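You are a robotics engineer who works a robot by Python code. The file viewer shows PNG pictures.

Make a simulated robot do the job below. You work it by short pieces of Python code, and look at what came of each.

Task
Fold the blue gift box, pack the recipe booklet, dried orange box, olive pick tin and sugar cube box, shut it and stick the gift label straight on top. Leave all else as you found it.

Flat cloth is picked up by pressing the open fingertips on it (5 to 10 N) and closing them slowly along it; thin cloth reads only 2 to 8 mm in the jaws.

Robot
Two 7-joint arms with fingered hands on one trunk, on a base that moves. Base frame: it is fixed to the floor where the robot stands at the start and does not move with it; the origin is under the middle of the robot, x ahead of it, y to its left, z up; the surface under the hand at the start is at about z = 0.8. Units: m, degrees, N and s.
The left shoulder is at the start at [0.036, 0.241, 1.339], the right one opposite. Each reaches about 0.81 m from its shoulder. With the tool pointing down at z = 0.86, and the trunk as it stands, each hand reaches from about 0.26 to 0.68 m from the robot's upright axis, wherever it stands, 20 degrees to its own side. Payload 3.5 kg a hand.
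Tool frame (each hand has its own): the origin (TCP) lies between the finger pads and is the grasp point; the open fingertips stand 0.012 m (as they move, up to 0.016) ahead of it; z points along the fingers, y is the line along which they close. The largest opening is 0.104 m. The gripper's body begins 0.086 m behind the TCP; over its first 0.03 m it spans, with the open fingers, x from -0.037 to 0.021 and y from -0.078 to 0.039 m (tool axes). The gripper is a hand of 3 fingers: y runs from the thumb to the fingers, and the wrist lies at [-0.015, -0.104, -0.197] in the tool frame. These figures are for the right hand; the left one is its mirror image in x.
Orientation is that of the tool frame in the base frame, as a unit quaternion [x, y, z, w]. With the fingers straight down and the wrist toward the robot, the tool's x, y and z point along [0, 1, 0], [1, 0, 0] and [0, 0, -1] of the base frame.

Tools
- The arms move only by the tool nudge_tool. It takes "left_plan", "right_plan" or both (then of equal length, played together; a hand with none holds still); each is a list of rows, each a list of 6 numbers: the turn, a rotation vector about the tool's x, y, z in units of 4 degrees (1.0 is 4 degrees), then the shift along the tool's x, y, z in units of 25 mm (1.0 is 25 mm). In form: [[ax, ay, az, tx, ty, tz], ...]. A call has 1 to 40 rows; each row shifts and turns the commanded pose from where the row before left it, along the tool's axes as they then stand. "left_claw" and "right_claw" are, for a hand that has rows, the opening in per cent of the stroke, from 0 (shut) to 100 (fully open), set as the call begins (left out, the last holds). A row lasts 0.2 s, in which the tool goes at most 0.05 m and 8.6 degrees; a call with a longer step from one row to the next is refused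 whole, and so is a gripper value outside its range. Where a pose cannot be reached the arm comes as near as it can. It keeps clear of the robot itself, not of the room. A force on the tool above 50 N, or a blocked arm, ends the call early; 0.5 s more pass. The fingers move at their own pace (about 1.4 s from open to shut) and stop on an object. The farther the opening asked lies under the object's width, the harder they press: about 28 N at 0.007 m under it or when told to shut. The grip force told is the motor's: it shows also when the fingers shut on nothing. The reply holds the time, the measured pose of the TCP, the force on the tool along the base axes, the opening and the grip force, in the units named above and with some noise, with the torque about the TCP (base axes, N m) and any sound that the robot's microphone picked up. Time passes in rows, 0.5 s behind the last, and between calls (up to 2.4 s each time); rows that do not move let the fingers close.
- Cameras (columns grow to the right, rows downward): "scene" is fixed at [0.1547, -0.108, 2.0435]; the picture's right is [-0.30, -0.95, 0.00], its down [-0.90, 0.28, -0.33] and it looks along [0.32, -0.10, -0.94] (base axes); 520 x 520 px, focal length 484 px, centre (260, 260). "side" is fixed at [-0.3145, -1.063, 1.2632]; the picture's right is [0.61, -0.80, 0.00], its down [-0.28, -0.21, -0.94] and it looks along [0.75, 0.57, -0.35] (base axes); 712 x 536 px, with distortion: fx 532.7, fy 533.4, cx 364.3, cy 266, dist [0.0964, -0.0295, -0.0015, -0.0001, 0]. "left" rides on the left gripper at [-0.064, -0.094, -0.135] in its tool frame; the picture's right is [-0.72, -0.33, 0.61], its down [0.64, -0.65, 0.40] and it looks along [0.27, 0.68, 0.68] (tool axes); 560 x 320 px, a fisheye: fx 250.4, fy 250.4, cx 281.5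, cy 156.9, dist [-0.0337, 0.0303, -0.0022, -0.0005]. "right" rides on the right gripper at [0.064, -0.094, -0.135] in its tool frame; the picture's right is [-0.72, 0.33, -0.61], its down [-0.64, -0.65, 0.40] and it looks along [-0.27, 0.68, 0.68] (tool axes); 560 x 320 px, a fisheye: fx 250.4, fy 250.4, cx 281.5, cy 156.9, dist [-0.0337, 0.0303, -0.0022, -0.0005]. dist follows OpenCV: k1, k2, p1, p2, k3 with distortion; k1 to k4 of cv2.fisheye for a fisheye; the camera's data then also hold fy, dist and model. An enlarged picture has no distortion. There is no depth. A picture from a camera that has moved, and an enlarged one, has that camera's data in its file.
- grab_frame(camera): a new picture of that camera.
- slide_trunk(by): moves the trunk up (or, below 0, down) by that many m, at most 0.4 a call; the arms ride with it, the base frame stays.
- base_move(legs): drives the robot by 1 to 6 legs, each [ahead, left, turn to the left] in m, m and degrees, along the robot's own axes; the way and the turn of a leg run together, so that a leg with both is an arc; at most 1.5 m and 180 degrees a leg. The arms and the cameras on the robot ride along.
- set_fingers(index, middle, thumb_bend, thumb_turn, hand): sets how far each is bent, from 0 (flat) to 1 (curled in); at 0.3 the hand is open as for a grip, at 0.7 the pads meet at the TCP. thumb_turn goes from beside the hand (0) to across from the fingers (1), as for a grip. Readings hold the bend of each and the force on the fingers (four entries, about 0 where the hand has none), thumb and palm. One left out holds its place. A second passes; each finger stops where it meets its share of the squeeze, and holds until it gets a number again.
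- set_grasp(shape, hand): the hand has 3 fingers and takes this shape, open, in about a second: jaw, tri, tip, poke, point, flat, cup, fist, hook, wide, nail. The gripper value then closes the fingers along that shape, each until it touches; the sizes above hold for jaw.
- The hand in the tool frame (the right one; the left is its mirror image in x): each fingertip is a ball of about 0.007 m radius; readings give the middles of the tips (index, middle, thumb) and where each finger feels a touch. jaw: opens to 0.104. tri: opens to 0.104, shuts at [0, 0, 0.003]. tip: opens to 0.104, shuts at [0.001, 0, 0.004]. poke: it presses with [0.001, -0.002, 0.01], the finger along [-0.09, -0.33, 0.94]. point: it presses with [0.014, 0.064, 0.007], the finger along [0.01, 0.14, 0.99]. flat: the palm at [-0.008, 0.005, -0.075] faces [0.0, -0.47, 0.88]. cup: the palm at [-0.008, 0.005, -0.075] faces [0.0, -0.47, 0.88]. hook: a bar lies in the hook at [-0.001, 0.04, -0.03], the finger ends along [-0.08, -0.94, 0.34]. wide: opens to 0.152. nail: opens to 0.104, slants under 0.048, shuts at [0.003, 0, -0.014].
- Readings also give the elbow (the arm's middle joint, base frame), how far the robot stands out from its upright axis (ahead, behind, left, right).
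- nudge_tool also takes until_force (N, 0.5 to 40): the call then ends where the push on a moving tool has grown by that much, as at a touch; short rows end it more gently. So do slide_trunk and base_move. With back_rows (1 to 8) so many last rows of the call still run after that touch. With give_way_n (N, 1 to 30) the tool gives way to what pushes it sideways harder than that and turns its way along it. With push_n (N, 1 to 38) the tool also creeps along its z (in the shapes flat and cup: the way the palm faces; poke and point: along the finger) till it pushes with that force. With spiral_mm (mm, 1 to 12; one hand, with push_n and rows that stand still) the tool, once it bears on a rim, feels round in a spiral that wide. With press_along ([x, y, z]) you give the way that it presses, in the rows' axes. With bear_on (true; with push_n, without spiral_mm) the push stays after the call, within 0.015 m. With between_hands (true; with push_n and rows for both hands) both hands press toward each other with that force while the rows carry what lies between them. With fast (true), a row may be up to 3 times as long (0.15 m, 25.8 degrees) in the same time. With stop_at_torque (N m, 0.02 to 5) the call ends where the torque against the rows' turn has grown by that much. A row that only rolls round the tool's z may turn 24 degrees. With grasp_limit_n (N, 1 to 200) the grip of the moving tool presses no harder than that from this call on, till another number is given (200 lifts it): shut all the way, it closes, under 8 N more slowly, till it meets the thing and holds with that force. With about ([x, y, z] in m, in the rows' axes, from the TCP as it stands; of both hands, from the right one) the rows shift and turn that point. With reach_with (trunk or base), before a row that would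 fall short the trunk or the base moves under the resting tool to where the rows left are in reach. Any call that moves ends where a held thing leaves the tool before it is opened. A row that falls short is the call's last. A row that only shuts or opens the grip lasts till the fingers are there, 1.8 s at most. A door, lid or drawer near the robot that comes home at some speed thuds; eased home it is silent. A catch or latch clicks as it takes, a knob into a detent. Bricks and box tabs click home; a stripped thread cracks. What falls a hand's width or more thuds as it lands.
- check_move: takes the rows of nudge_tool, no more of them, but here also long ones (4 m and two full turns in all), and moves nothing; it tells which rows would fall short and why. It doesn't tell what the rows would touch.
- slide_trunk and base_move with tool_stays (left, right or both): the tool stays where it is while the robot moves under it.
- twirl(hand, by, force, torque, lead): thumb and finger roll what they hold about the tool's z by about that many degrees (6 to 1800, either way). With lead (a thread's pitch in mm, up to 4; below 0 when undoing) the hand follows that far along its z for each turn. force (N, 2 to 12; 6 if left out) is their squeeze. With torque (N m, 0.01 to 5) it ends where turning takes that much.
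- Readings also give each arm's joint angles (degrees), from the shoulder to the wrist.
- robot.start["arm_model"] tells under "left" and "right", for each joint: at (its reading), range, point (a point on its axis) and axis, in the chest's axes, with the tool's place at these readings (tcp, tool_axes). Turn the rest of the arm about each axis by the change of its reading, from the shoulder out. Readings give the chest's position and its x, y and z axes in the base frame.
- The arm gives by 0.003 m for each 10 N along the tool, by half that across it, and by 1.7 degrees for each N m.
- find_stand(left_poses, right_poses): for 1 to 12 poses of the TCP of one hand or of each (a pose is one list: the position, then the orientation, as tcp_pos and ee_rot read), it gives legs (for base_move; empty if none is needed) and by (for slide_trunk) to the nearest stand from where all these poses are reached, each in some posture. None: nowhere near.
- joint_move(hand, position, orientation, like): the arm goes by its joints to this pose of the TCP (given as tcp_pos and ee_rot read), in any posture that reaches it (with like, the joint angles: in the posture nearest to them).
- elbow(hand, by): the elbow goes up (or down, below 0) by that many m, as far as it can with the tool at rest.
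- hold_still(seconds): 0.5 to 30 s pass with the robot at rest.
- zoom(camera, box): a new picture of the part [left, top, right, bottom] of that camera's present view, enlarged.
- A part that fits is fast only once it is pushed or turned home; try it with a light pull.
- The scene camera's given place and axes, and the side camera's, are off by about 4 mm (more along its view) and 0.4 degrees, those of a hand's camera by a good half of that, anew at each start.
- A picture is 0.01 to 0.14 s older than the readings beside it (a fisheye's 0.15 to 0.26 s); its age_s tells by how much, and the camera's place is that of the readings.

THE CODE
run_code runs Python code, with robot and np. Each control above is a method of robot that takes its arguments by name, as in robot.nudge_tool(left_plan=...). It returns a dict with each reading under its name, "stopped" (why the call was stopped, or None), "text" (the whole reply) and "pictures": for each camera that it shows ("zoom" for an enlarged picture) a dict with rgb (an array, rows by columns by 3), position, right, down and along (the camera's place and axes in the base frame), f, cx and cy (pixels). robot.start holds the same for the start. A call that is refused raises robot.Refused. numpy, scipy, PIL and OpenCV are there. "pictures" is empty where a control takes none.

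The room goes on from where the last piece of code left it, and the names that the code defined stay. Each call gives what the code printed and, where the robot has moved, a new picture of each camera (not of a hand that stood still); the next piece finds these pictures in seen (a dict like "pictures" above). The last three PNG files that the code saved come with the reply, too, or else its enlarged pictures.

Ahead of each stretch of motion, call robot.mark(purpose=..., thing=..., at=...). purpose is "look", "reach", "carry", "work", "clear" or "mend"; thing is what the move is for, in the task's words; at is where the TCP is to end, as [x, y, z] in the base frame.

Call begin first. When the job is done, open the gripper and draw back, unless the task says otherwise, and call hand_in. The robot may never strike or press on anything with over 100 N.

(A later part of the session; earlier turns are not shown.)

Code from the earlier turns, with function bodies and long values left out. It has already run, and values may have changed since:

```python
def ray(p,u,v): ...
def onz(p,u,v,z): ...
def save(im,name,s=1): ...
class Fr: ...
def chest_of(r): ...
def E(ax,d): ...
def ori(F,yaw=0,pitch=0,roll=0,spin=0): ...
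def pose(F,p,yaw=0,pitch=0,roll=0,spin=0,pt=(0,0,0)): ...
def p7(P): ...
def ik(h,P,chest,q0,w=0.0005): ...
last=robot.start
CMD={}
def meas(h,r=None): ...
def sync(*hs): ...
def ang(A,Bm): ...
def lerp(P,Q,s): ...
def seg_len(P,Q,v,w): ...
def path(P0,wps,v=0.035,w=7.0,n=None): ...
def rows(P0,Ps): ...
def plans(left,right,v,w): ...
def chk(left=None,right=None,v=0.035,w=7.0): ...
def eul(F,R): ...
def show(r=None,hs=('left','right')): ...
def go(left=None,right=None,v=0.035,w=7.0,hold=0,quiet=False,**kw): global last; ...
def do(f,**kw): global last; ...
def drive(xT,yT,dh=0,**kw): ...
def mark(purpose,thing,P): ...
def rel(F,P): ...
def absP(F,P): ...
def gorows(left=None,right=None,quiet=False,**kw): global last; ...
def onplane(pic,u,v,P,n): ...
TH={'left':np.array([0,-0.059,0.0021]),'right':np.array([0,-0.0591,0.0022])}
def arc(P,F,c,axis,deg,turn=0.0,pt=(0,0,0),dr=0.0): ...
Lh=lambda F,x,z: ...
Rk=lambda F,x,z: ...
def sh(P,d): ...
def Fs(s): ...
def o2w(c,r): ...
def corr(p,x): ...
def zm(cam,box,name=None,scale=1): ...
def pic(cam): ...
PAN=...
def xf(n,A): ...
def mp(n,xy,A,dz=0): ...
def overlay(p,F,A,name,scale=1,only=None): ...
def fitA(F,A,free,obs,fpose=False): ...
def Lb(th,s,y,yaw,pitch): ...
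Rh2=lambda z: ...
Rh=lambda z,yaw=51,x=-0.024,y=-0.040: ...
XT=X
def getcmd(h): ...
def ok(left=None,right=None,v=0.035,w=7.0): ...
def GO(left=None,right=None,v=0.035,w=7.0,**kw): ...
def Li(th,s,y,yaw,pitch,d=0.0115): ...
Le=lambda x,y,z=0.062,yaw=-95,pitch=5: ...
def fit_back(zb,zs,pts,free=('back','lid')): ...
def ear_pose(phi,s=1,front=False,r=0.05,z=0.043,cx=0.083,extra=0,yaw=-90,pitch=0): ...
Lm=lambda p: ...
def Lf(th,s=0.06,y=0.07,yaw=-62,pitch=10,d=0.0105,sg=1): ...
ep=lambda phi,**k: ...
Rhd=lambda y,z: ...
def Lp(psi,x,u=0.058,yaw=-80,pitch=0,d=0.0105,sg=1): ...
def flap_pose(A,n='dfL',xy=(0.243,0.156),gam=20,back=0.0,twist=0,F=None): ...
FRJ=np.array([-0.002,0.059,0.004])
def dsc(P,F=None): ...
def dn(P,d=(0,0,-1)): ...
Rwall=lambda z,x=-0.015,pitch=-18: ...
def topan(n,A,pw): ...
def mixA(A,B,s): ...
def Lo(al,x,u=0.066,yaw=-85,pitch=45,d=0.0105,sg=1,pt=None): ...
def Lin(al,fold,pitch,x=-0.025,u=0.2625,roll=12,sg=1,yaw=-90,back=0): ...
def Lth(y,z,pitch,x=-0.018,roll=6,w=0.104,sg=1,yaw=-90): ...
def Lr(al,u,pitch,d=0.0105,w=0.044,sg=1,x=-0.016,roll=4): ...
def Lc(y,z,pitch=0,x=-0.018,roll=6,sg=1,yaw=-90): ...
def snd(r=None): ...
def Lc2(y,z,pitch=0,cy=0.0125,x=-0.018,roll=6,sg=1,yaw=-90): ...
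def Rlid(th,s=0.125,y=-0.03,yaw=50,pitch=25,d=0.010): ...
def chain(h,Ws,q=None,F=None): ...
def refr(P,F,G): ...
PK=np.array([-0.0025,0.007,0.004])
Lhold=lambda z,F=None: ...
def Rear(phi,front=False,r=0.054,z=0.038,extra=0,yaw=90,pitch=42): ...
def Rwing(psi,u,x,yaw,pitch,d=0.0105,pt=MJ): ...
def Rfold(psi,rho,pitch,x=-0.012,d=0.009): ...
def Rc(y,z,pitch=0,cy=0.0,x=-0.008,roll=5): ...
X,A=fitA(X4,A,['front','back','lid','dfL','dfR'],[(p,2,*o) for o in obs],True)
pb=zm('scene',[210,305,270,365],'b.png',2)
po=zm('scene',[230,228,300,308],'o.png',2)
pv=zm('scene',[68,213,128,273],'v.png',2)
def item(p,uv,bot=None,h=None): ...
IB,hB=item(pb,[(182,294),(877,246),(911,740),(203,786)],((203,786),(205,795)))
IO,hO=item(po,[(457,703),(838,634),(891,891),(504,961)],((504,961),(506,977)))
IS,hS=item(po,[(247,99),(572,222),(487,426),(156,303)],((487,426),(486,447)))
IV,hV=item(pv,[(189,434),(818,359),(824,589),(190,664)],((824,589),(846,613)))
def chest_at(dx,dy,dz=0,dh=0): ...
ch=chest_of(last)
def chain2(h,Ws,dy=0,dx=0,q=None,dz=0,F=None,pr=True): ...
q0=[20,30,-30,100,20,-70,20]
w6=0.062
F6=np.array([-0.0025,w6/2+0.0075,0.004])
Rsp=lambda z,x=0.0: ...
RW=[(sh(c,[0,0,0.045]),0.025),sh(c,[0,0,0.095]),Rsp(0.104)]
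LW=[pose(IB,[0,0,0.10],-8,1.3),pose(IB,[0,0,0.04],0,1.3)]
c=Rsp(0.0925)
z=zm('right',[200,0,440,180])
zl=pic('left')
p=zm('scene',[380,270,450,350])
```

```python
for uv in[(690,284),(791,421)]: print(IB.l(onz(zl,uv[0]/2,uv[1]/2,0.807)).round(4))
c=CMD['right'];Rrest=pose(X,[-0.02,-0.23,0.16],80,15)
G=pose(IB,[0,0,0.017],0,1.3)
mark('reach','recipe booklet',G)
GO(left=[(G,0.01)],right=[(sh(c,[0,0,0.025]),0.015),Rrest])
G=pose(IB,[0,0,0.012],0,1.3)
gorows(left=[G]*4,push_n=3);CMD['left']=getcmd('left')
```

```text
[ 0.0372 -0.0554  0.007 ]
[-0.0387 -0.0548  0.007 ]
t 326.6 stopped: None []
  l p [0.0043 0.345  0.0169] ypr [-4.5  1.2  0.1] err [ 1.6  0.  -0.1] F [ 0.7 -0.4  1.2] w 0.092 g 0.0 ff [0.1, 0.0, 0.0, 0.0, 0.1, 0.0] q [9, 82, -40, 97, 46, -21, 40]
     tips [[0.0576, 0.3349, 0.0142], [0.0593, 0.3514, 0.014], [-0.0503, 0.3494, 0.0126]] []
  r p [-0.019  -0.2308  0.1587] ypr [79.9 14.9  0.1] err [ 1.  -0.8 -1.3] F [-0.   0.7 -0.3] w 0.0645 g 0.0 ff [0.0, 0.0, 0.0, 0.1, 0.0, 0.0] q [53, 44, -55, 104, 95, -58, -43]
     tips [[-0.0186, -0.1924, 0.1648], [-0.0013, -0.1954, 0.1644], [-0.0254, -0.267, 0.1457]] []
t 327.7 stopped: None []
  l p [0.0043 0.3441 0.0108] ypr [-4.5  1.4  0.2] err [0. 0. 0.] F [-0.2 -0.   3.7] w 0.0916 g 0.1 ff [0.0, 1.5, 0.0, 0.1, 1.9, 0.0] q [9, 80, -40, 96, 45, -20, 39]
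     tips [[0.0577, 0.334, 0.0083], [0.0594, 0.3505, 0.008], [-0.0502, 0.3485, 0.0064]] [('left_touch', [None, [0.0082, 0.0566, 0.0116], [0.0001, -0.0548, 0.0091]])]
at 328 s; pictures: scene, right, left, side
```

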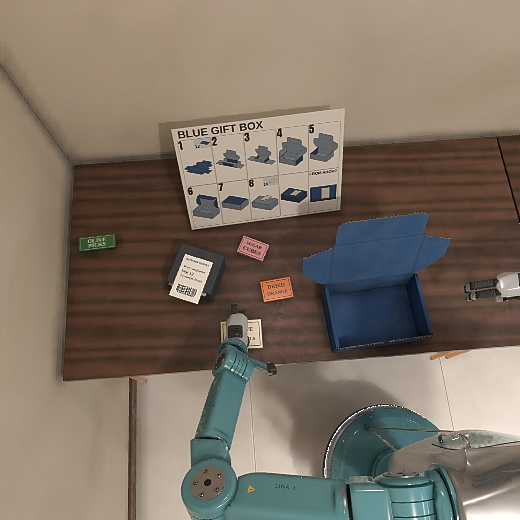

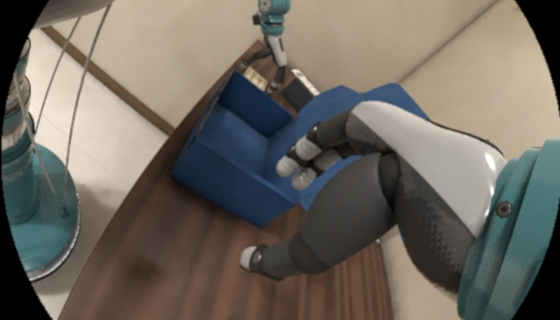

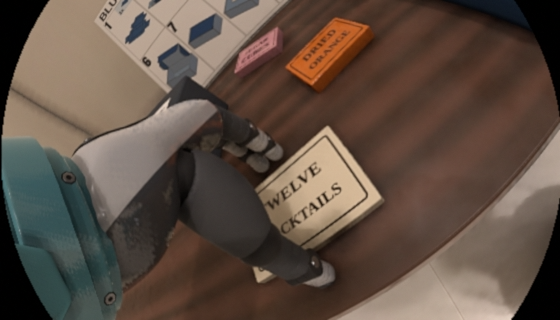

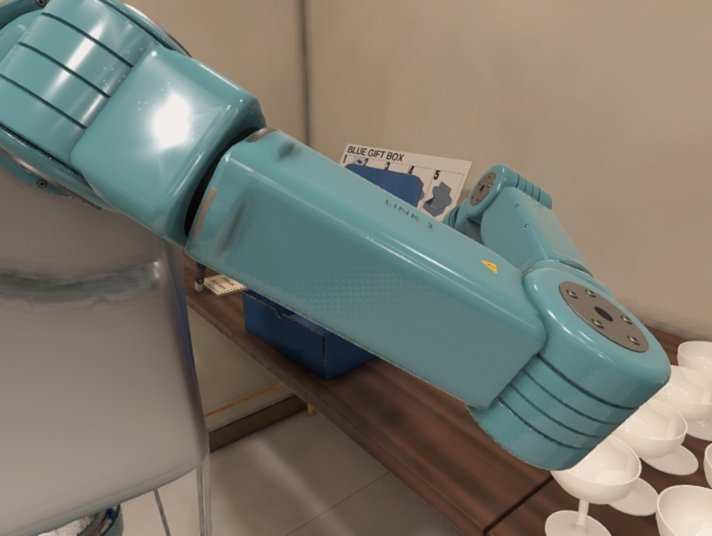

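```python
c=CMD['left']
gorows(left=[c]*2,left_claw=0,grasp_limit_n=12,push_n=2);CMD['left']=getcmd('left')
print(last['left_fingertips'])
```

```text
t 328.6 stopped: None []
  l p [0.0017 0.3441 0.0103] ypr [-4.4  1.   0.1] err [0. 0. 0.] F [-1.2 -0.2  3.9] w 0.0706 g 0.0 ff [0.5, 0.0, 0.0, 0.0, 4.4, 0.0] q [9, 81, -40, 97, 46, -21, 39]
     tips [[0.0413, 0.3352, 0.007], [0.0445, 0.3518, 0.0093], [-0.0449, 0.3482, 0.0072]] [('left_touch', [[-0.006, 0.0338, 0.0042], None, [-0.0028, -0.0522, 0.0101]])]
[[-0.0058, 0.0401, 0.004], [0.011, 0.0421, 0.0017], [0.0005, -0.0468, 0.0023]]
at 329 s; pictures: scene, left, side
```

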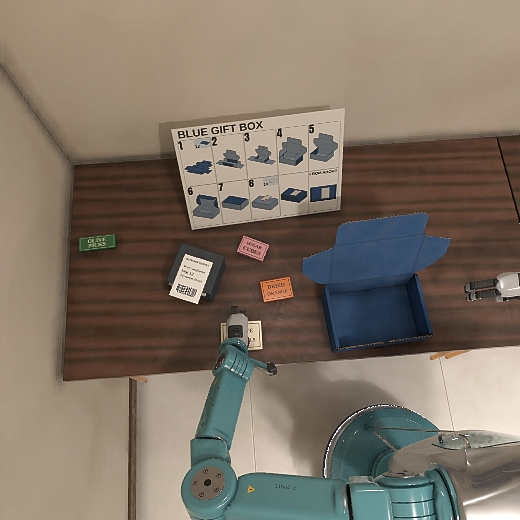

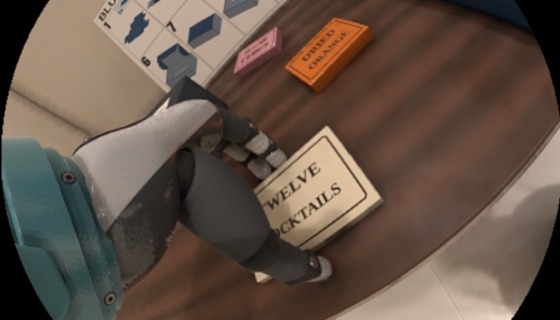

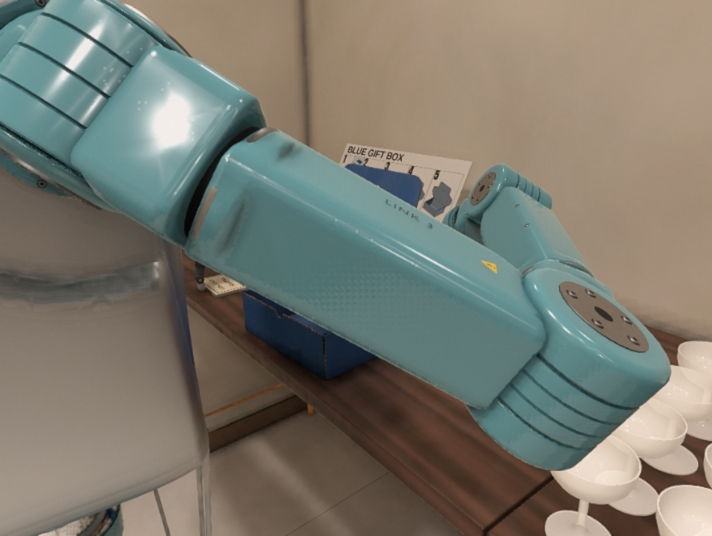

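```python
def waitgrip(h,fmin,n=3,tries=4):
    for i in range(tries):
        if last[h+'_gripper_force']>=fmin: break
        gorows(**{h:[CMD[h]]*n},quiet=True)
    show(hs=(h,));print(last[h+'_fingertips'])
waitgrip('left',10)
zl=zm('left',[200,100,400,310],'l.png',1)
```

```text
t 329.4 stopped: None []
  l p [0.0021 0.344  0.0117] ypr [-4.4  1.   0.2] err [-1.1  0.2  2. ] F [-1.1  0.2  3.8] w 0.0677 g 11.9 ff [7.3, 3.2, 0.0, 0.0, 13.6, 0.0] q [9, 81, -40, 97, 46, -21, 39]
     tips [[0.0405, 0.335, 0.0089], [0.0429, 0.3515, 0.0087], [-0.0415, 0.3477, 0.0077]] [('left_touch', [[-0.0062, 0.0334, 0.0045], [0.011, 0.0338, 0.0041], [-0.001, -0.041, 0.0043]])]
[[-0.006, 0.0389, 0.0035], [0.0106, 0.04, 0.0038], [0.0003, -0.0438, 0.0032]]
at 329 s; pictures: scene, left, side, l.png
```

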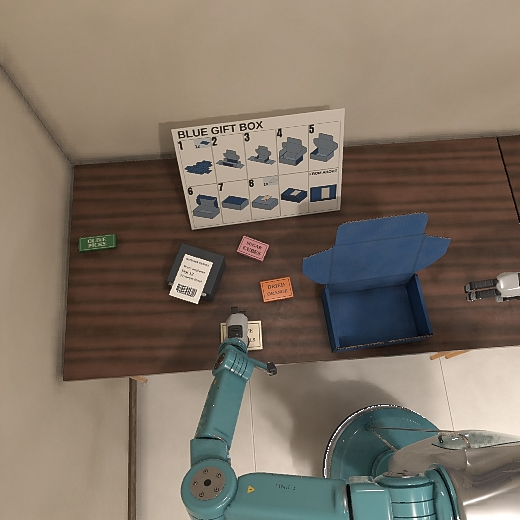

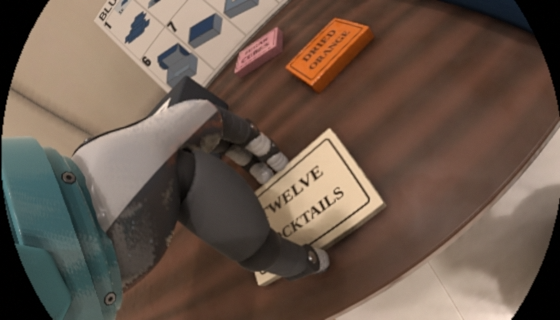

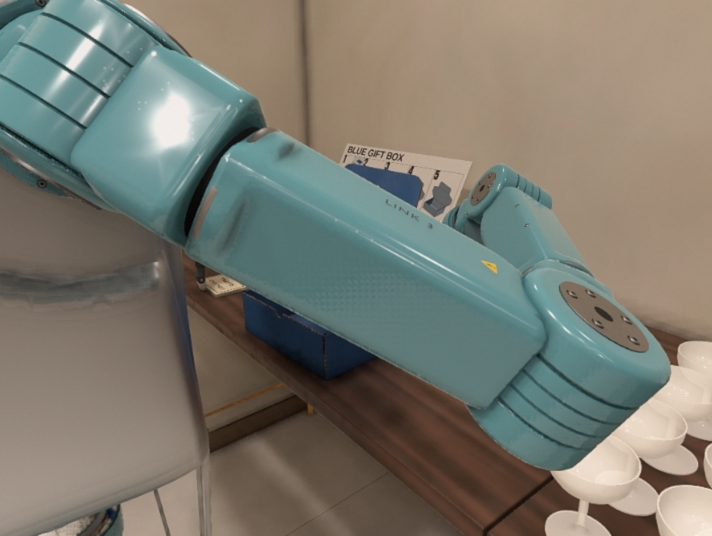

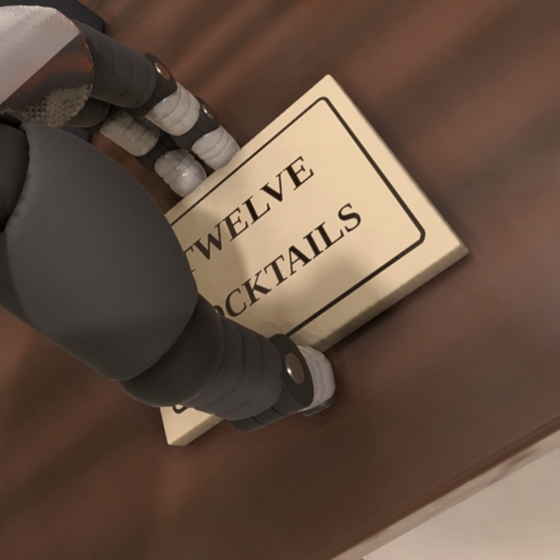

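```python
c=CMD['left'];OB=np.array([0,-0.0037,0])
Pl=lambda y,z,x=0.002,pt=OB,yaw=0:pose(X,[x,y,z],yaw,1.2,pt=pt)
mark('carry','recipe booklet',Pl(0.037,0.015))
GO(left=[(sh(c,[0,0,0.022]),0.008)],quiet=True);print(last['left_gripper_width'],last['left_gripper_force'],last['stopped'])
assert last['stopped'] is None and last['left_gripper_width']>0.06
W=[(pose(X,[-0.005,0.30,0.105],-3,1.2),0.03),pose(X,[0,0.22,0.122],-1,1.2),Pl(0.07,0.122),(Pl(0.037,0.108),0.02)]
GO(left=W)
zl=pic('left');save(zl['rgb'],'l.png',2)
p=zm('scene',[300,240,460,400],'s1.png',2)
```

```text
0.0676 12.0 None
t 333.2 stopped: None []
  l p [0.0064 0.037  0.1081] ypr [-0.3  1.3  0.1] err [0.7 0.  0. ] F [ 0.6  0.2 -0.9] w 0.0655 g 12.5 ff [8.2, 2.9, 0.0, 0.0, 11.1, 0.1] q [34, 40, -48, 127, 15, -92, 60]
     tips [[0.0453, 0.0309, 0.1055], [0.0466, 0.0472, 0.1051], [-0.0359, 0.0361, 0.1045]] [('left_touch', [[-0.0056, 0.0336, 0.0054], [0.0108, 0.0341, 0.0044], [-0.0013, -0.0379, 0.004]])]
at 333 s; pictures: scene, left, side, l.png, s1.png
```

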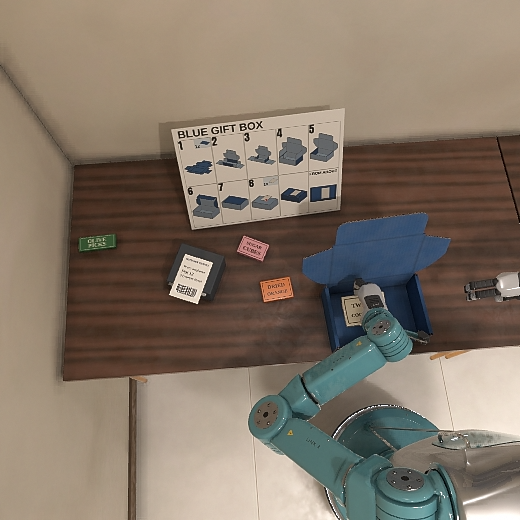

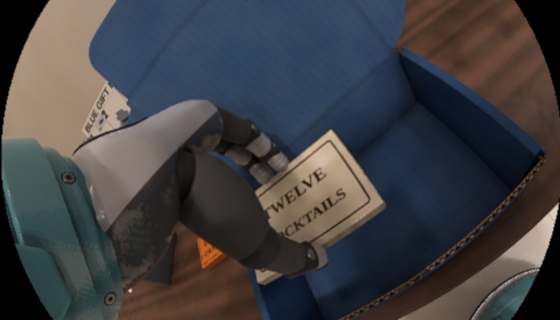

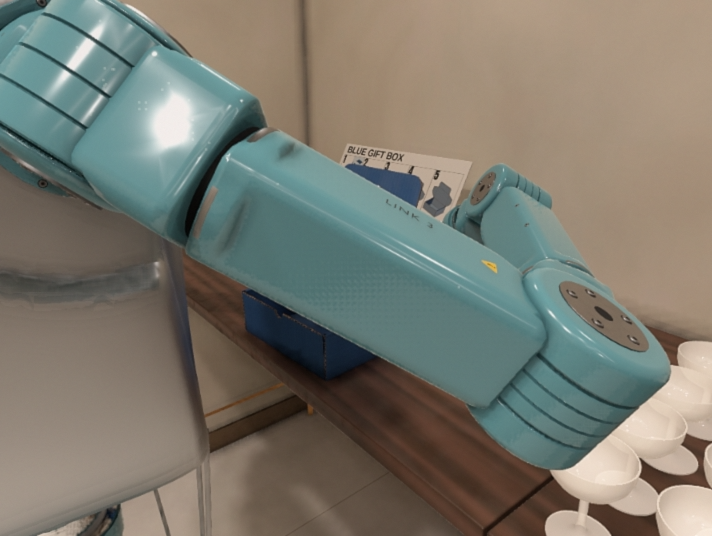

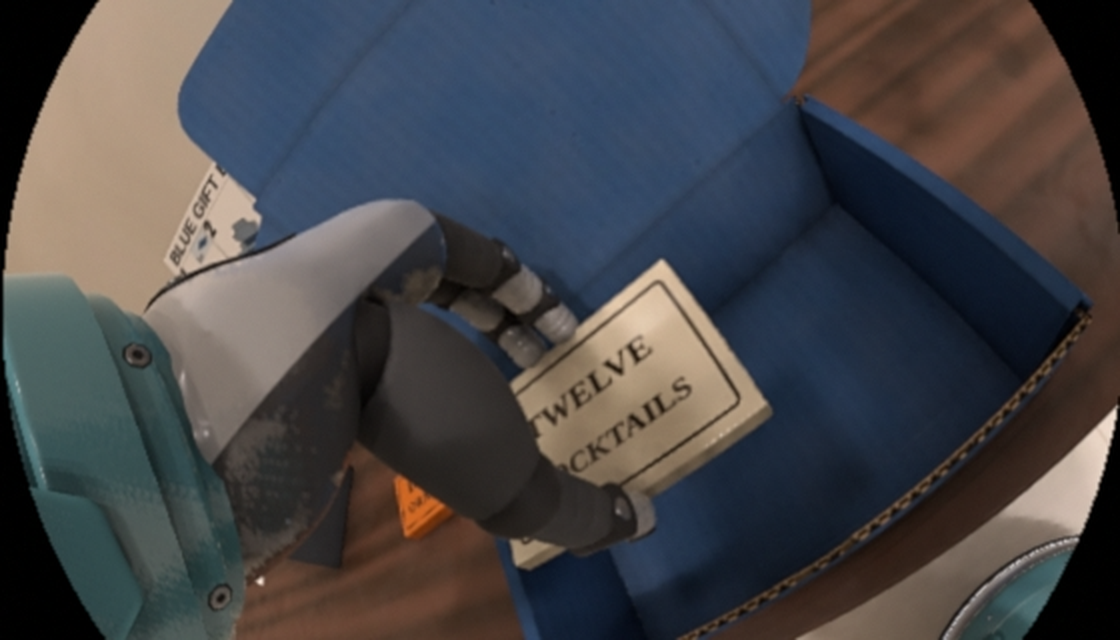

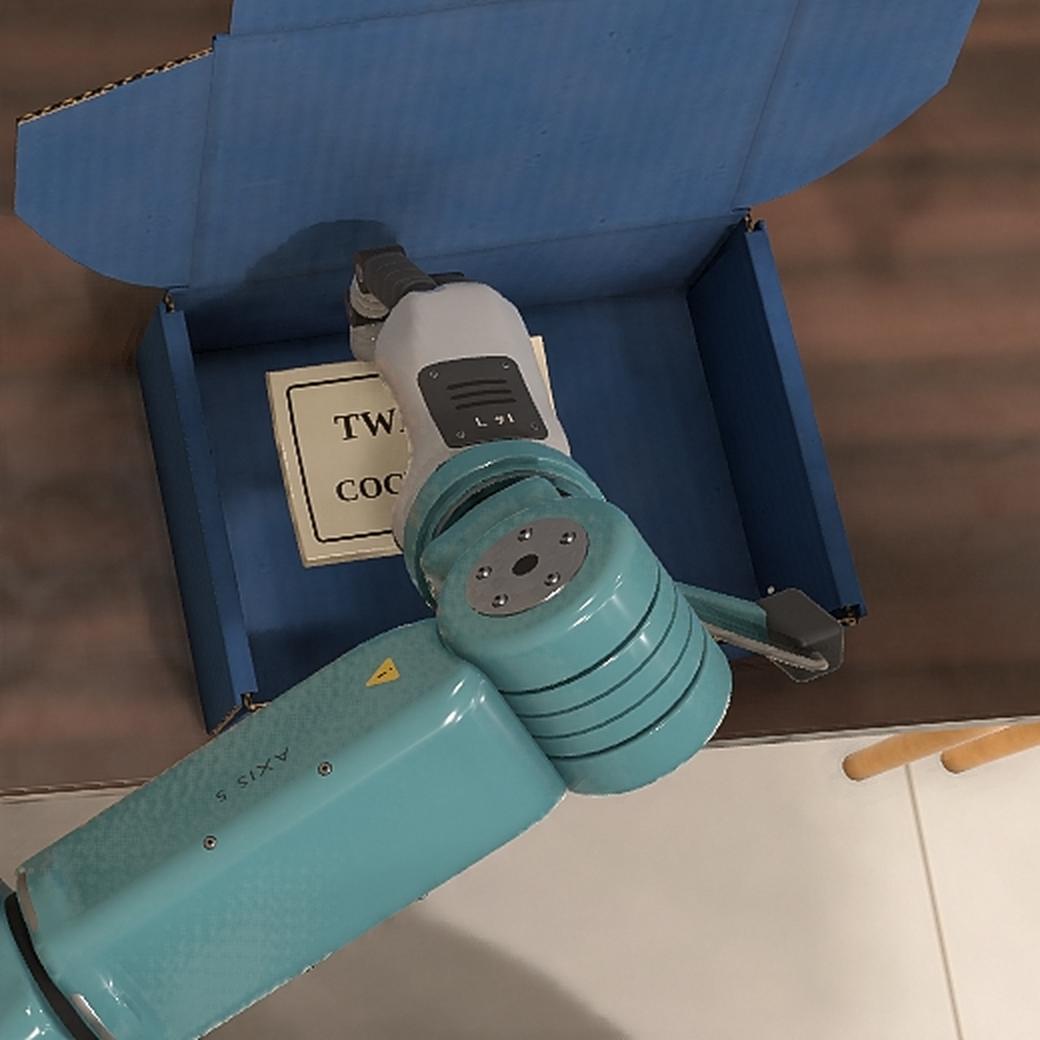

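```python
for uv in[(267,372),(304,565),(543,336)]: print(X.l(onz(p,uv[0]/2,uv[1]/2,0.9035)).round(4))
yb=0.040
GO(left=[(Pl(yb,0.03),0.022),(Pl(yb,0.0145),0.008)])
print(last['left_gripper_width'])
mark('clear','recipe booklet',Pl(yb,0.11))
gorows(left=[CMD['left']],left_claw=80)
W=[(Pl(yb,0.05),0.02),Pl(yb+0.005,0.105),pose(X,[0.02,0.17,0.112],0,1.3),pose(IO,[-0.005,0.008,0.075],0,1.3),(pose(IO,[0,0.005,0.035],0,1.3),0.02)]
mark('reach','dried orange box',W[-1][0])
GO(left=W)
zl=pic('left');save(zl['rgb'],'l.png',2)
p=zm('scene',[300,240,460,400],'s1.png',2)
```

```text
[0.0416 0.0881 0.1035]
[-0.0331  0.089   0.1035]
[ 0.0405 -0.019   0.1035]
t 334.7 stopped: None []
  l p [0.0057 0.0402 0.0163] ypr [0.2 1.3 0.1] err [-0.   0.2  1.7] F [1.1 0.3 2.8] w 0.0674 g 12.1 ff [8.8, 3.8, 0.0, 0.0, 12.4, 0.0] q [26, 39, -52, 115, 6, -76, 63]
     tips [[0.0447, 0.0343, 0.0137], [0.0458, 0.0506, 0.0133], [-0.0379, 0.0398, 0.0123]] [('left_touch', [[-0.0064, 0.0341, 0.0031], [0.0112, 0.0349, 0.0036], [0.0007, -0.039, 0.0032]])]
0.0674
t 336.0 stopped: None []
  l p [0.0043 0.0406 0.015 ] ypr [0.1 1.3 0.1] err [-1.4  0.6  0.4] F [-0.4  1.  -0.1] w 0.0824 g 0.2 ff [0.1, 0.0, 0.0, 0.1, 0.1, 0.0] q [26, 39, -52, 115, 6, -76, 63]
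     tips [[0.053, 0.0351, 0.0121], [0.0533, 0.052, 0.0121], [-0.0453, 0.0409, 0.0111]] []
t 339.0 stopped: None []
  l p [0.1106 0.2407 0.0351] ypr [ 2.2  1.3 -0.2] err [1.5 0.6 0.1] F [-0.   0.1 -0.4] w 0.0824 g 0.1 ff [0.1, 0.0, 0.1, 0.0, 0.1, 0.1] q [30, 55, -37, 92, 35, -52, 38]
     tips [[0.1595, 0.2368, 0.0322], [0.1592, 0.2537, 0.0322], [0.0611, 0.2392, 0.0312]] []
at 339 s; pictures: scene, left, side, l.png, s1.png
```

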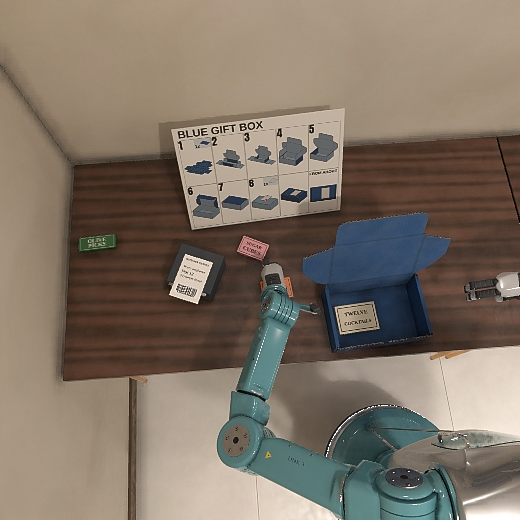

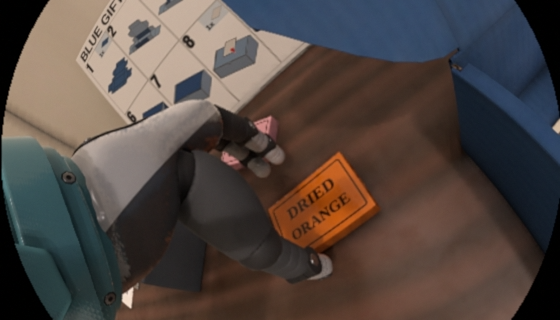

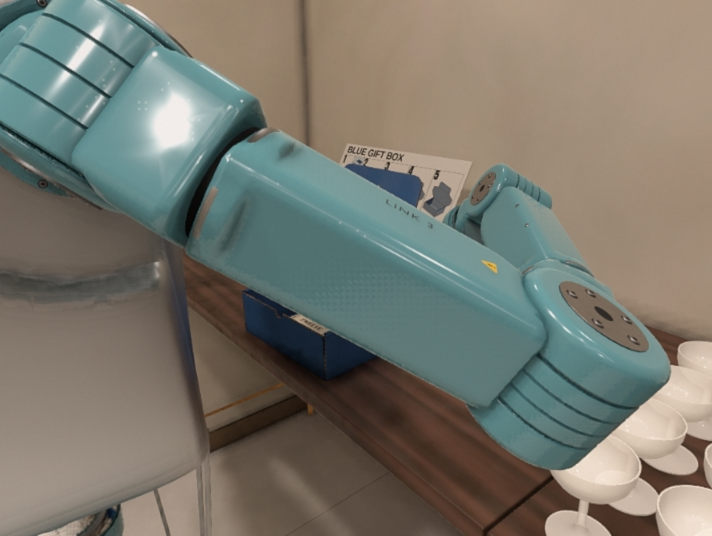

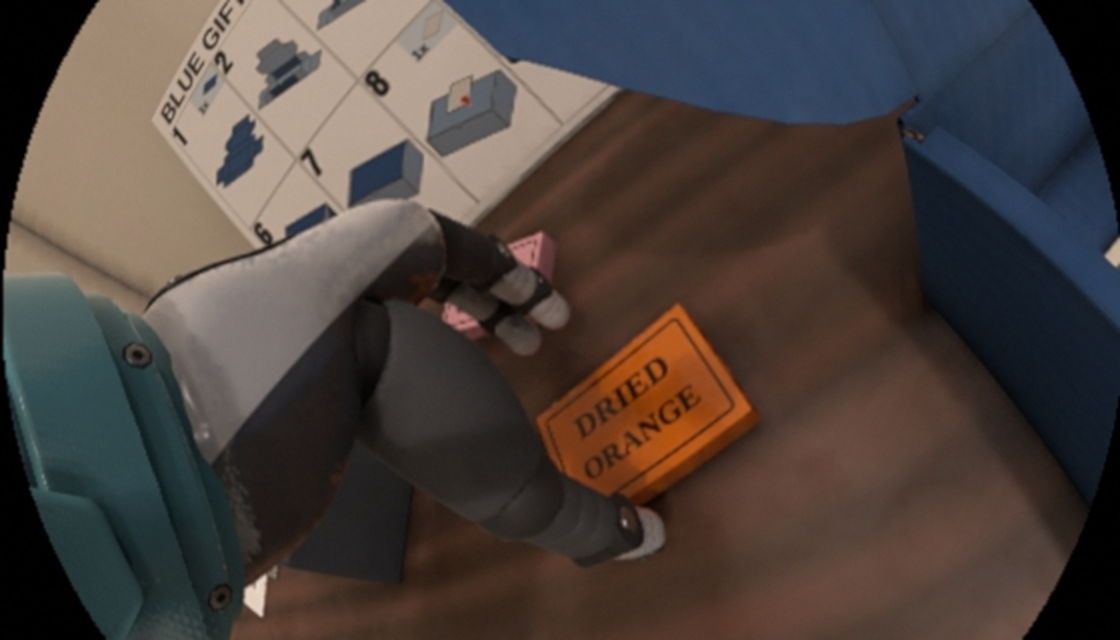

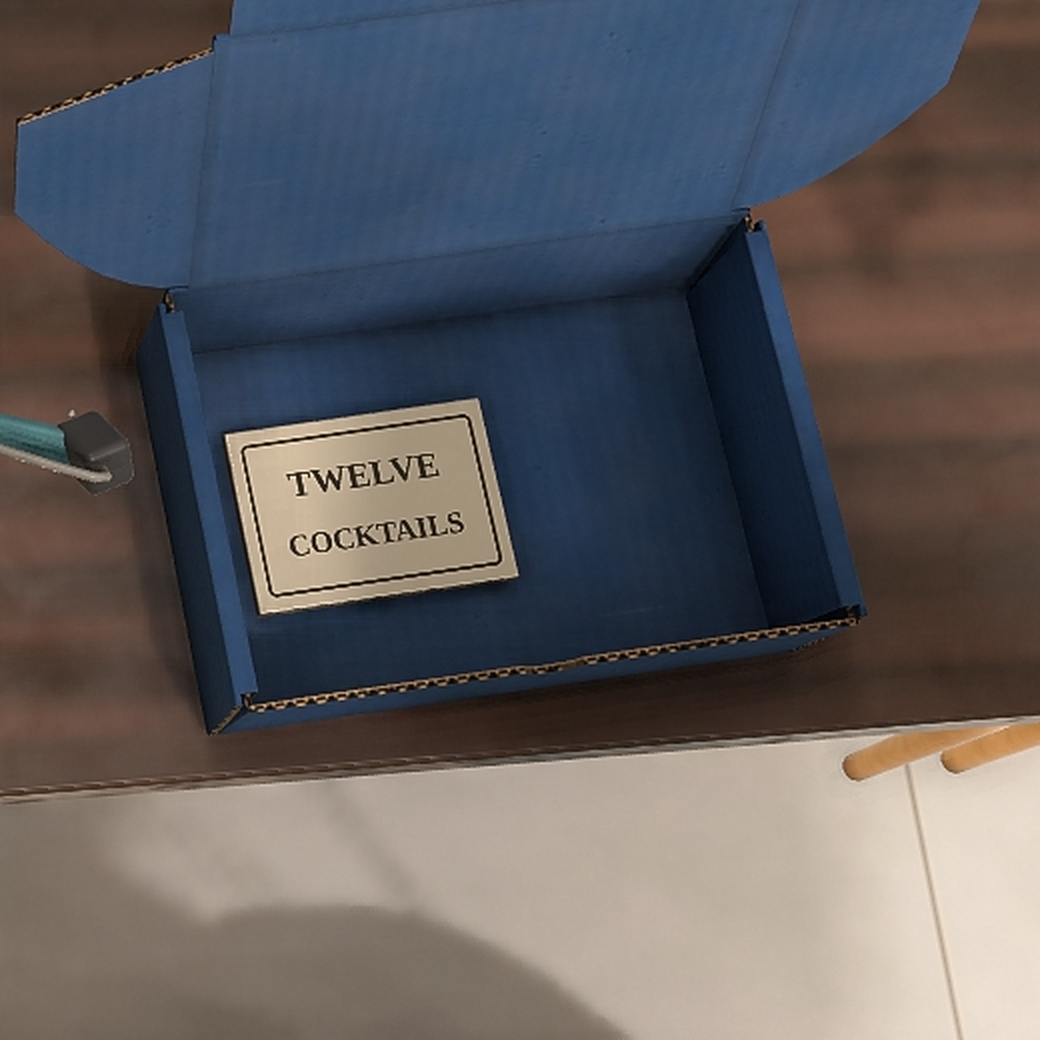

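```python
print(A)
p=pic('scene'); save(p['rgb'],'s.png',2)
p2=pic('left'); save(p2['rgb'],'l.png',2)
```

```text
{'rock': 0, 'back': np.float64(86.39349446306153), 'lid': np.float64(-16.631874154031017), 'dfL': np.float64(1.1187972596038203), 'beL': 90, 'beR': 90, 'front': np.float64(88.67076146610691), 'feL': 90, 'outL': 90, 'spL': 90, 'inL': 90, 'dfR': np.float64(0.49287810359533085), 'feR': 90, 'outR': 90, 'spR': 90, 'inR': 90}
at 339 s; pictures: s.png, l.png
```

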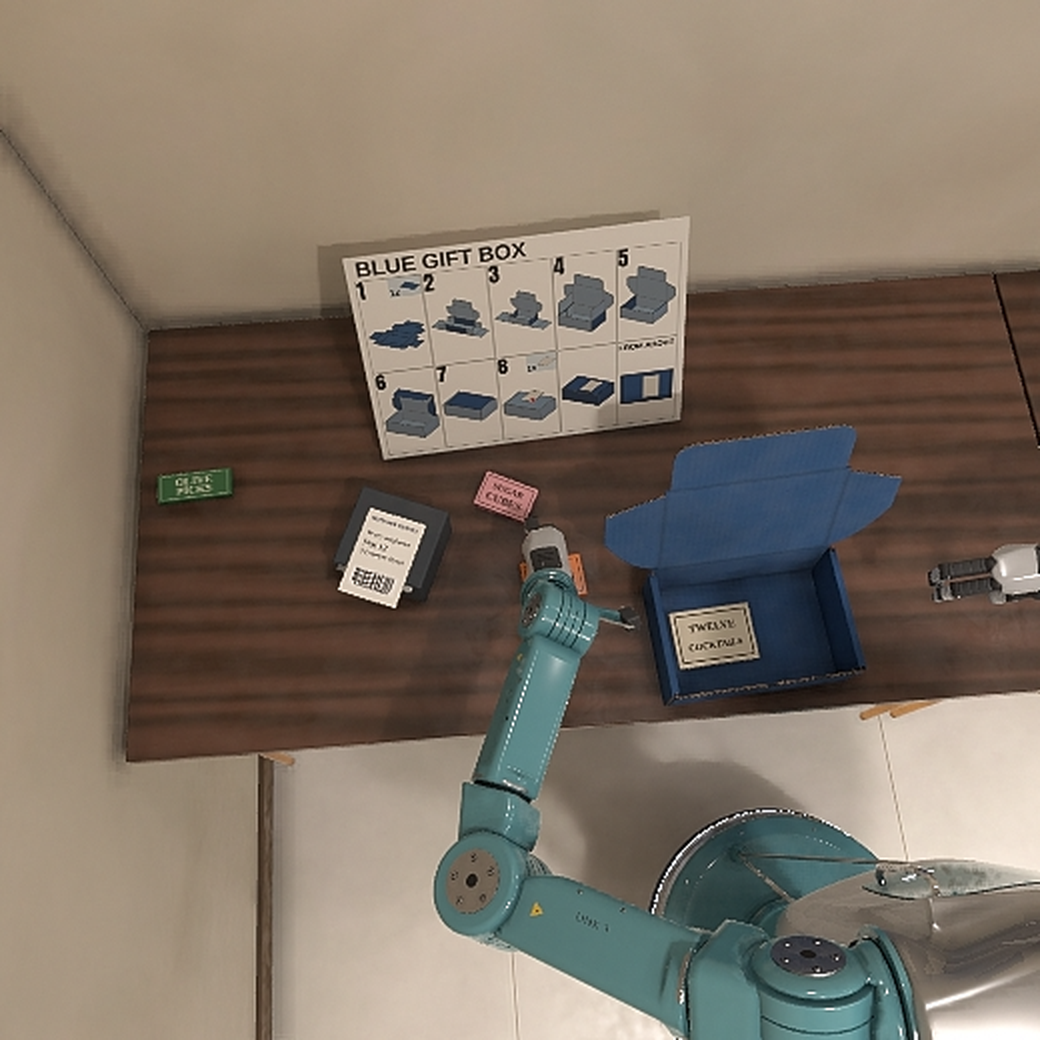

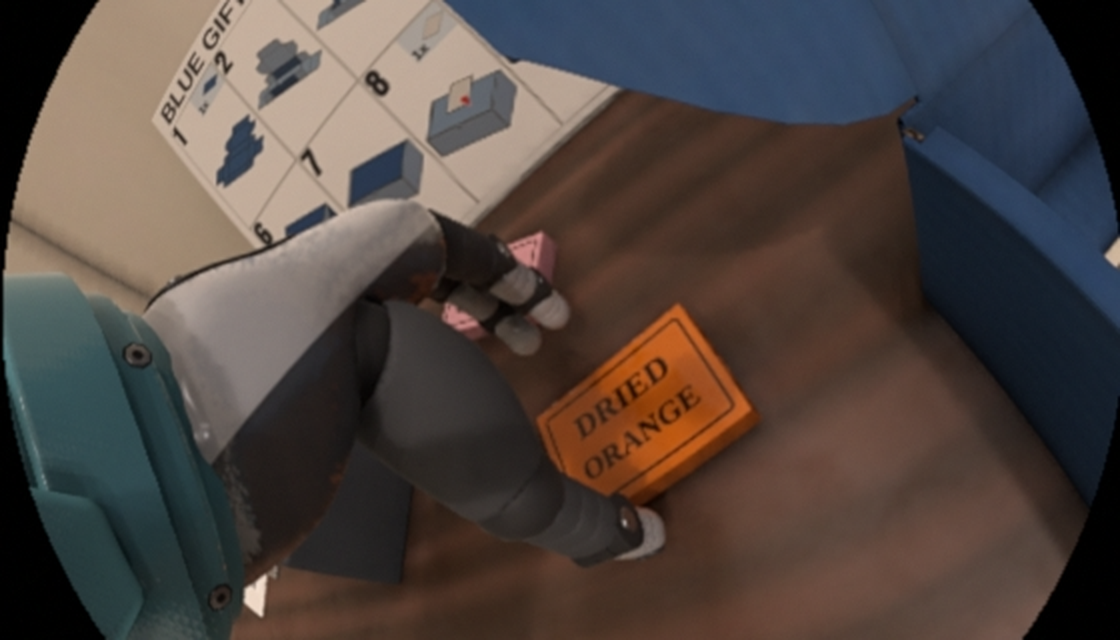

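```python
print('OB',OB,'FRJ',FRJ,'PK',PK,'TH',TH)
show()
for k,v in PAN.items(): print(k,v[:3],np.round(v[3],4).tolist())
```

```text
OB [ 0.     -0.0037  0.    ] FRJ [-0.002  0.059  0.004] PK [-0.0025  0.007   0.004 ] TH {'left': array([ 0.    , -0.059 ,  0.0021]), 'right': array([ 0.    , -0.0591,  0.0022])}
t 339.0 stopped: None []
  l p [0.1106 0.2407 0.0351] ypr [ 2.2  1.3 -0.2] err [1.5 0.6 0.1] F [-0.   0.1 -0.4] w 0.0824 g 0.1 ff [0.1, 0.0, 0.1, 0.0, 0.1, 0.1] q [30, 55, -37, 92, 35, -52, 38]
     tips [[0.1595, 0.2368, 0.0322], [0.1592, 0.2537, 0.0322], [0.0611, 0.2392, 0.0312]] []
  r p [-0.0176 -0.2315  0.1602] ypr [79.9 14.8  0.1] err [ 2.4 -1.5  0.2] F [-0.3  0.2  0. ] w 0.0645 g 0.1 ff [0.0, 0.0, 0.0, 0.0, 0.1, 0.1] q [53, 44, -55, 104, 95, -58, -42]
     tips [[-0.0171, -0.1932, 0.1663], [0.0001, -0.1962, 0.1658], [-0.0239, -0.2678, 0.1473]] []
base (None, None, None) [[0.078, 0.119], [0.078, -0.119], [-0.078, -0.119], [-0.078, 0.119]]
front ('base', (-0.078, 0), (0, 1)) [[-0.078, 0.1165], [-0.158, 0.1165], [-0.158, -0.1165], [-0.078, -0.1165]]
back ('base', (0.078, 0), (0, -1)) [[0.078, 0.1165], [0.157, 0.1165], [0.157, -0.1165], [0.078, -0.1165]]
lid ('back', (0.157, 0), (0, -1)) [[0.157, 0.1085], [0.309, 0.1085], [0.309, -0.1085], [0.157, -0.1085]]
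tuck ('lid', (0.309, 0), (0, -1)) [[0.309, 0.104], [0.364, 0.104], [0.378, 0.098], [0.384, 0.084], [0.384, -0.084], [0.378, -0.098], [0.364, -0.104], [0.309, -0.104]]
feL ('front', (0, 0.1165), (1, 0)) [[-0.081, 0.1165], [-0.081, 0.1895], [-0.139, 0.1895], [-0.152, 0.165], [-0.155, 0.1165]]
beL ('back', (0, 0.1165), (1, 0)) [[0.081, 0.1165], [0.081, 0.1895], [0.139, 0.1895], [0.152, 0.165], [0.155, 0.1165]]
outL ('base', (0, 0.119), (1, 0)) [[0.079, 0.119], [0.079, 0.1995], [-0.079, 0.1995], [-0.079, 0.119]]
spL ('outL', (0, 0.1995), (1, 0)) [[0.074, 0.1995], [0.074, 0.2065], [-0.074, 0.2065], [-0.074, 0.1995]]
inL ('spL', (0, 0.2065), (1, 0)) [[0.074, 0.2065], [0.072, 0.2847], [-0.072, 0.2847], [-0.074, 0.2065]]
dfL ('lid', (0, 0.1085), (1, 0)) [[0.159, 0.1085], [0.165, 0.127], [0.18, 0.148], [0.2, 0.165], [0.223, 0.179], [0.2775, 0.179], [0.302, 0.1085]]
feR ('front', (0, -0.1165), (-1, 0)) [[-0.081, -0.1165], [-0.081, -0.1895], [-0.139, -0.1895], [-0.152, -0.165], [-0.155, -0.1165]]
beR ('back', (0, -0.1165), (-1, 0)) [[0.081, -0.1165], [0.081, -0.1895], [0.139, -0.1895], [0.152, -0.165], [0.155, -0.1165]]
outR ('base', (0, -0.119), (-1, 0)) [[0.079, -0.119], [0.079, -0.1995], [-0.079, -0.1995], [-0.079, -0.119]]
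spR ('outR', (0, -0.1995), (-1, 0)) [[0.074, -0.1995], [0.074, -0.2065], [-0.074, -0.2065], [-0.074, -0.1995]]
inR ('spR', (0, -0.2065), (-1, 0)) [[0.074, -0.2065], [0.072, -0.2847], [-0.072, -0.2847], [-0.074, -0.2065]]
dfR ('lid', (0, -0.1085), (-1, 0)) [[0.159, -0.1085], [0.165, -0.127], [0.18, -0.148], [0.2, -0.165], [0.223, -0.179], [0.2775, -0.179], [0.302, -0.1085]]
at 339 s; pictures: none, as the robot has not moved
```

```python
c=pose(IO,[0,0.005,0.0122],0,1.3)
mark('reach','dried orange box',c)
GO(left=[(c,0.008)],until_force=5)
c=CMD['left']
gorows(left=[c]*2,left_claw=0,grasp_limit_n=12)
waitgrip('left',10)
z=zm('left',[200,60,420,280],'l.png')
```

```text
t 340.3 stopped: None []
  l p [0.1081 0.2399 0.0115] ypr [ 2.3  1.3 -0.2] err [-1.  -0.3 -0.7] F [ 0.5 -0.4 -0.1] w 0.0824 g 0.1 ff [0.1, 0.0, 0.1, 0.1, 0.0, 0.0] q [30, 53, -39, 88, 34, -48, 39]
     tips [[0.157, 0.2361, 0.0086], [0.1567, 0.253, 0.0086], [0.0586, 0.2383, 0.0076]] []
t 342.2 stopped: None []
  l p [0.1081 0.2401 0.0117] ypr [ 2.3  1.2 -0.2] err [-1.  -0.1 -0.5] F [-0.2 -0.8  0.5] w 0.0497 g 11.8 ff [6.9, 3.2, 0.1, 0.0, 10.4, 0.0] q [30, 53, -39, 88, 34, -48, 39]
     tips [[0.1398, 0.2353, 0.0085], [0.1397, 0.2519, 0.0082], [0.0739, 0.2387, 0.0074]] [('left_touch', [[-0.0065, 0.0273, 0.0045], [0.0111, 0.0264, 0.0043], [0.0005, -0.0287, 0.0032]])]
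t 342.2 stopped: None []
  l p [0.1081 0.2401 0.0117] ypr [ 2.3  1.2 -0.2] err [-1.  -0.1 -0.5] F [-0.2 -0.8  0.5] w 0.0497 g 11.8 ff [6.9, 3.2, 0.1, 0.0, 10.4, 0.0] q [30, 53, -39, 88, 34, -48, 39]
     tips [[0.1398, 0.2353, 0.0085], [0.1397, 0.2519, 0.0082], [0.0739, 0.2387, 0.0074]] [('left_touch', [[-0.0065, 0.0273, 0.0045], [0.0111, 0.0264, 0.0043], [0.0005, -0.0287, 0.0032]])]
[[-0.0061, 0.0314, 0.0039], [0.0105, 0.032, 0.0042], [0.0, -0.0343, 0.0036]]
at 342 s; pictures: scene, left, side, l.png
```

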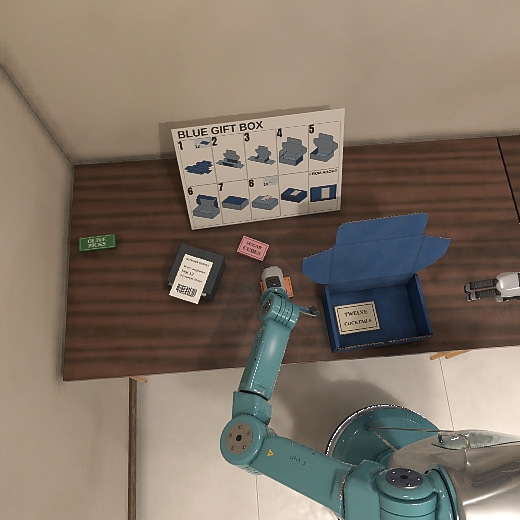

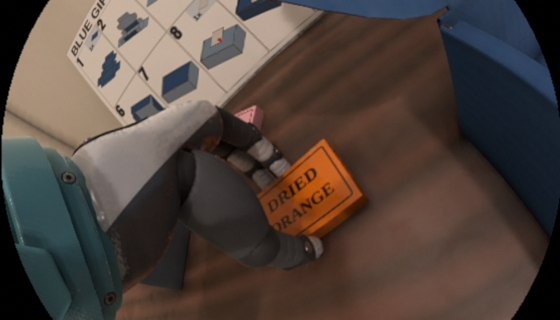

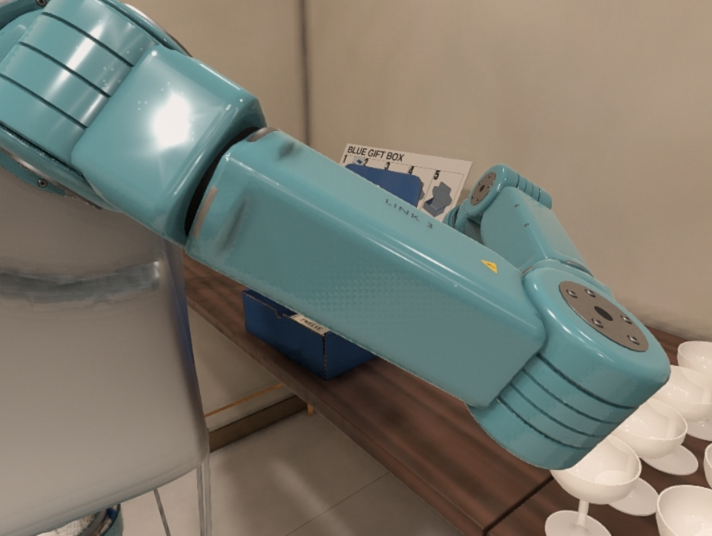

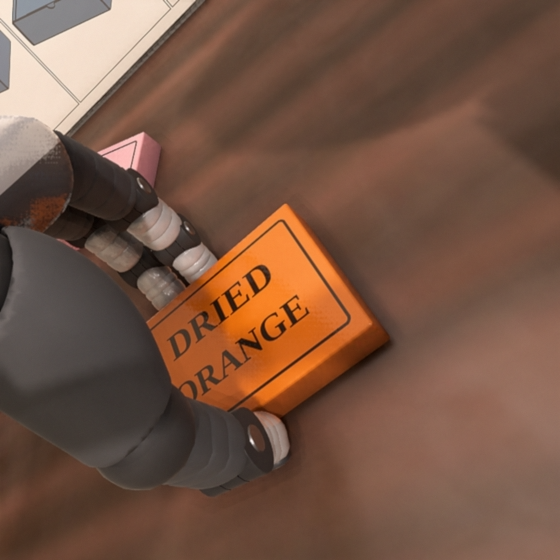

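```python
P,R=meas('left')
cs=[R.T@(onz(z,u,v,0.799+0.013)-P) for u,v in[(287,204),(388,340)]]
print(np.round(cs,4))
OO=np.array([np.mean([c[0] for c in cs])+0.0405,-0.0012,0]);print(OO)
c0=CMD['left']
W=[(sh(c0,[0,0,0.02]),0.010),(pose(X,[0.035,0.205,0.095],0.5,1.2),0.035),(pose(X,[0.002,0.15,0.118],0,1.2),0.04),(Pl(-0.02,0.115,pt=OO),0.04),(Pl(-0.055,0.08,pt=OO),0.03),(Pl(-0.059,0.03,pt=OO),0.02)]
chain('left',W)
mark('carry','dried orange box',Pl(-0.059,0.0145,pt=OO))
GO(left=W)
z=zm('left',[180,20,480,320],'l.png',1.5)
s=zm('scene',[300,240,460,400],'s.png',1.5)
```

```text
[[-0.0473  0.0274  0.0004]
 [-0.0476 -0.0338 -0.0009]]
[-0.00694213 -0.0012      0.        ]
[0.109 0.24  0.032] [ 31.  55. -38.  92.  35. -51.  39.] 0.0 0.0 [[-0.26, 0.36, 0.27], [-0.0, 0.25, 0.23]]
[0.035 0.205 0.095] [ 22.  67. -34. 119.  34. -61.  53.] 0.0 0.0 [[-0.29, 0.39, 0.32], [-0.07, 0.22, 0.29]]
[0.002 0.15  0.118] [ 24.  63. -35. 130.  29. -75.  59.] 0.0 0.0 [[-0.28, 0.38, 0.3], [-0.11, 0.17, 0.31]]
[ 0.003 -0.013  0.115] [ 41.  32. -56. 124.  14. -98.  66.] 0.0 0.0 [[-0.19, 0.25, 0.23], [-0.11, 0.0, 0.31]]
[ 0.003 -0.048  0.08 ] [ 40.  26. -61. 117.   8. -95.  68.] 0.0 0.0 [[-0.2, 0.22, 0.21], [-0.11, -0.03, 0.28]]
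[ 0.003 -0.052  0.03 ] [ 37.  26. -64. 110.   3. -87.  70.] 0.0 0.0 [[-0.21, 0.22, 0.2], [-0.11, -0.04, 0.23]]
t 345.7 stopped: None []
  l p [ 0.0029 -0.0522  0.03  ] ypr [ 0.2  1.4 -0.1] err [-0.3 -0.1 -0. ] F [ 0.5 -0.3 -0.2] w 0.0488 g 11.7 ff [7.9, 4.1, 0.0, 0.1, 11.8, 0.0] q [33, 24, -59, 110, 1, -87, 66]
     tips [[0.0335, -0.0578, 0.0269], [0.0342, -0.0414, 0.026], [-0.0316, -0.0518, 0.0265]] [('left_touch', [[-0.0053, 0.0265, 0.004], [0.0112, 0.0267, 0.0035], [0.0, -0.0288, 0.0025]])]
at 346 s; pictures: scene, left, side, l.png, s.png
```

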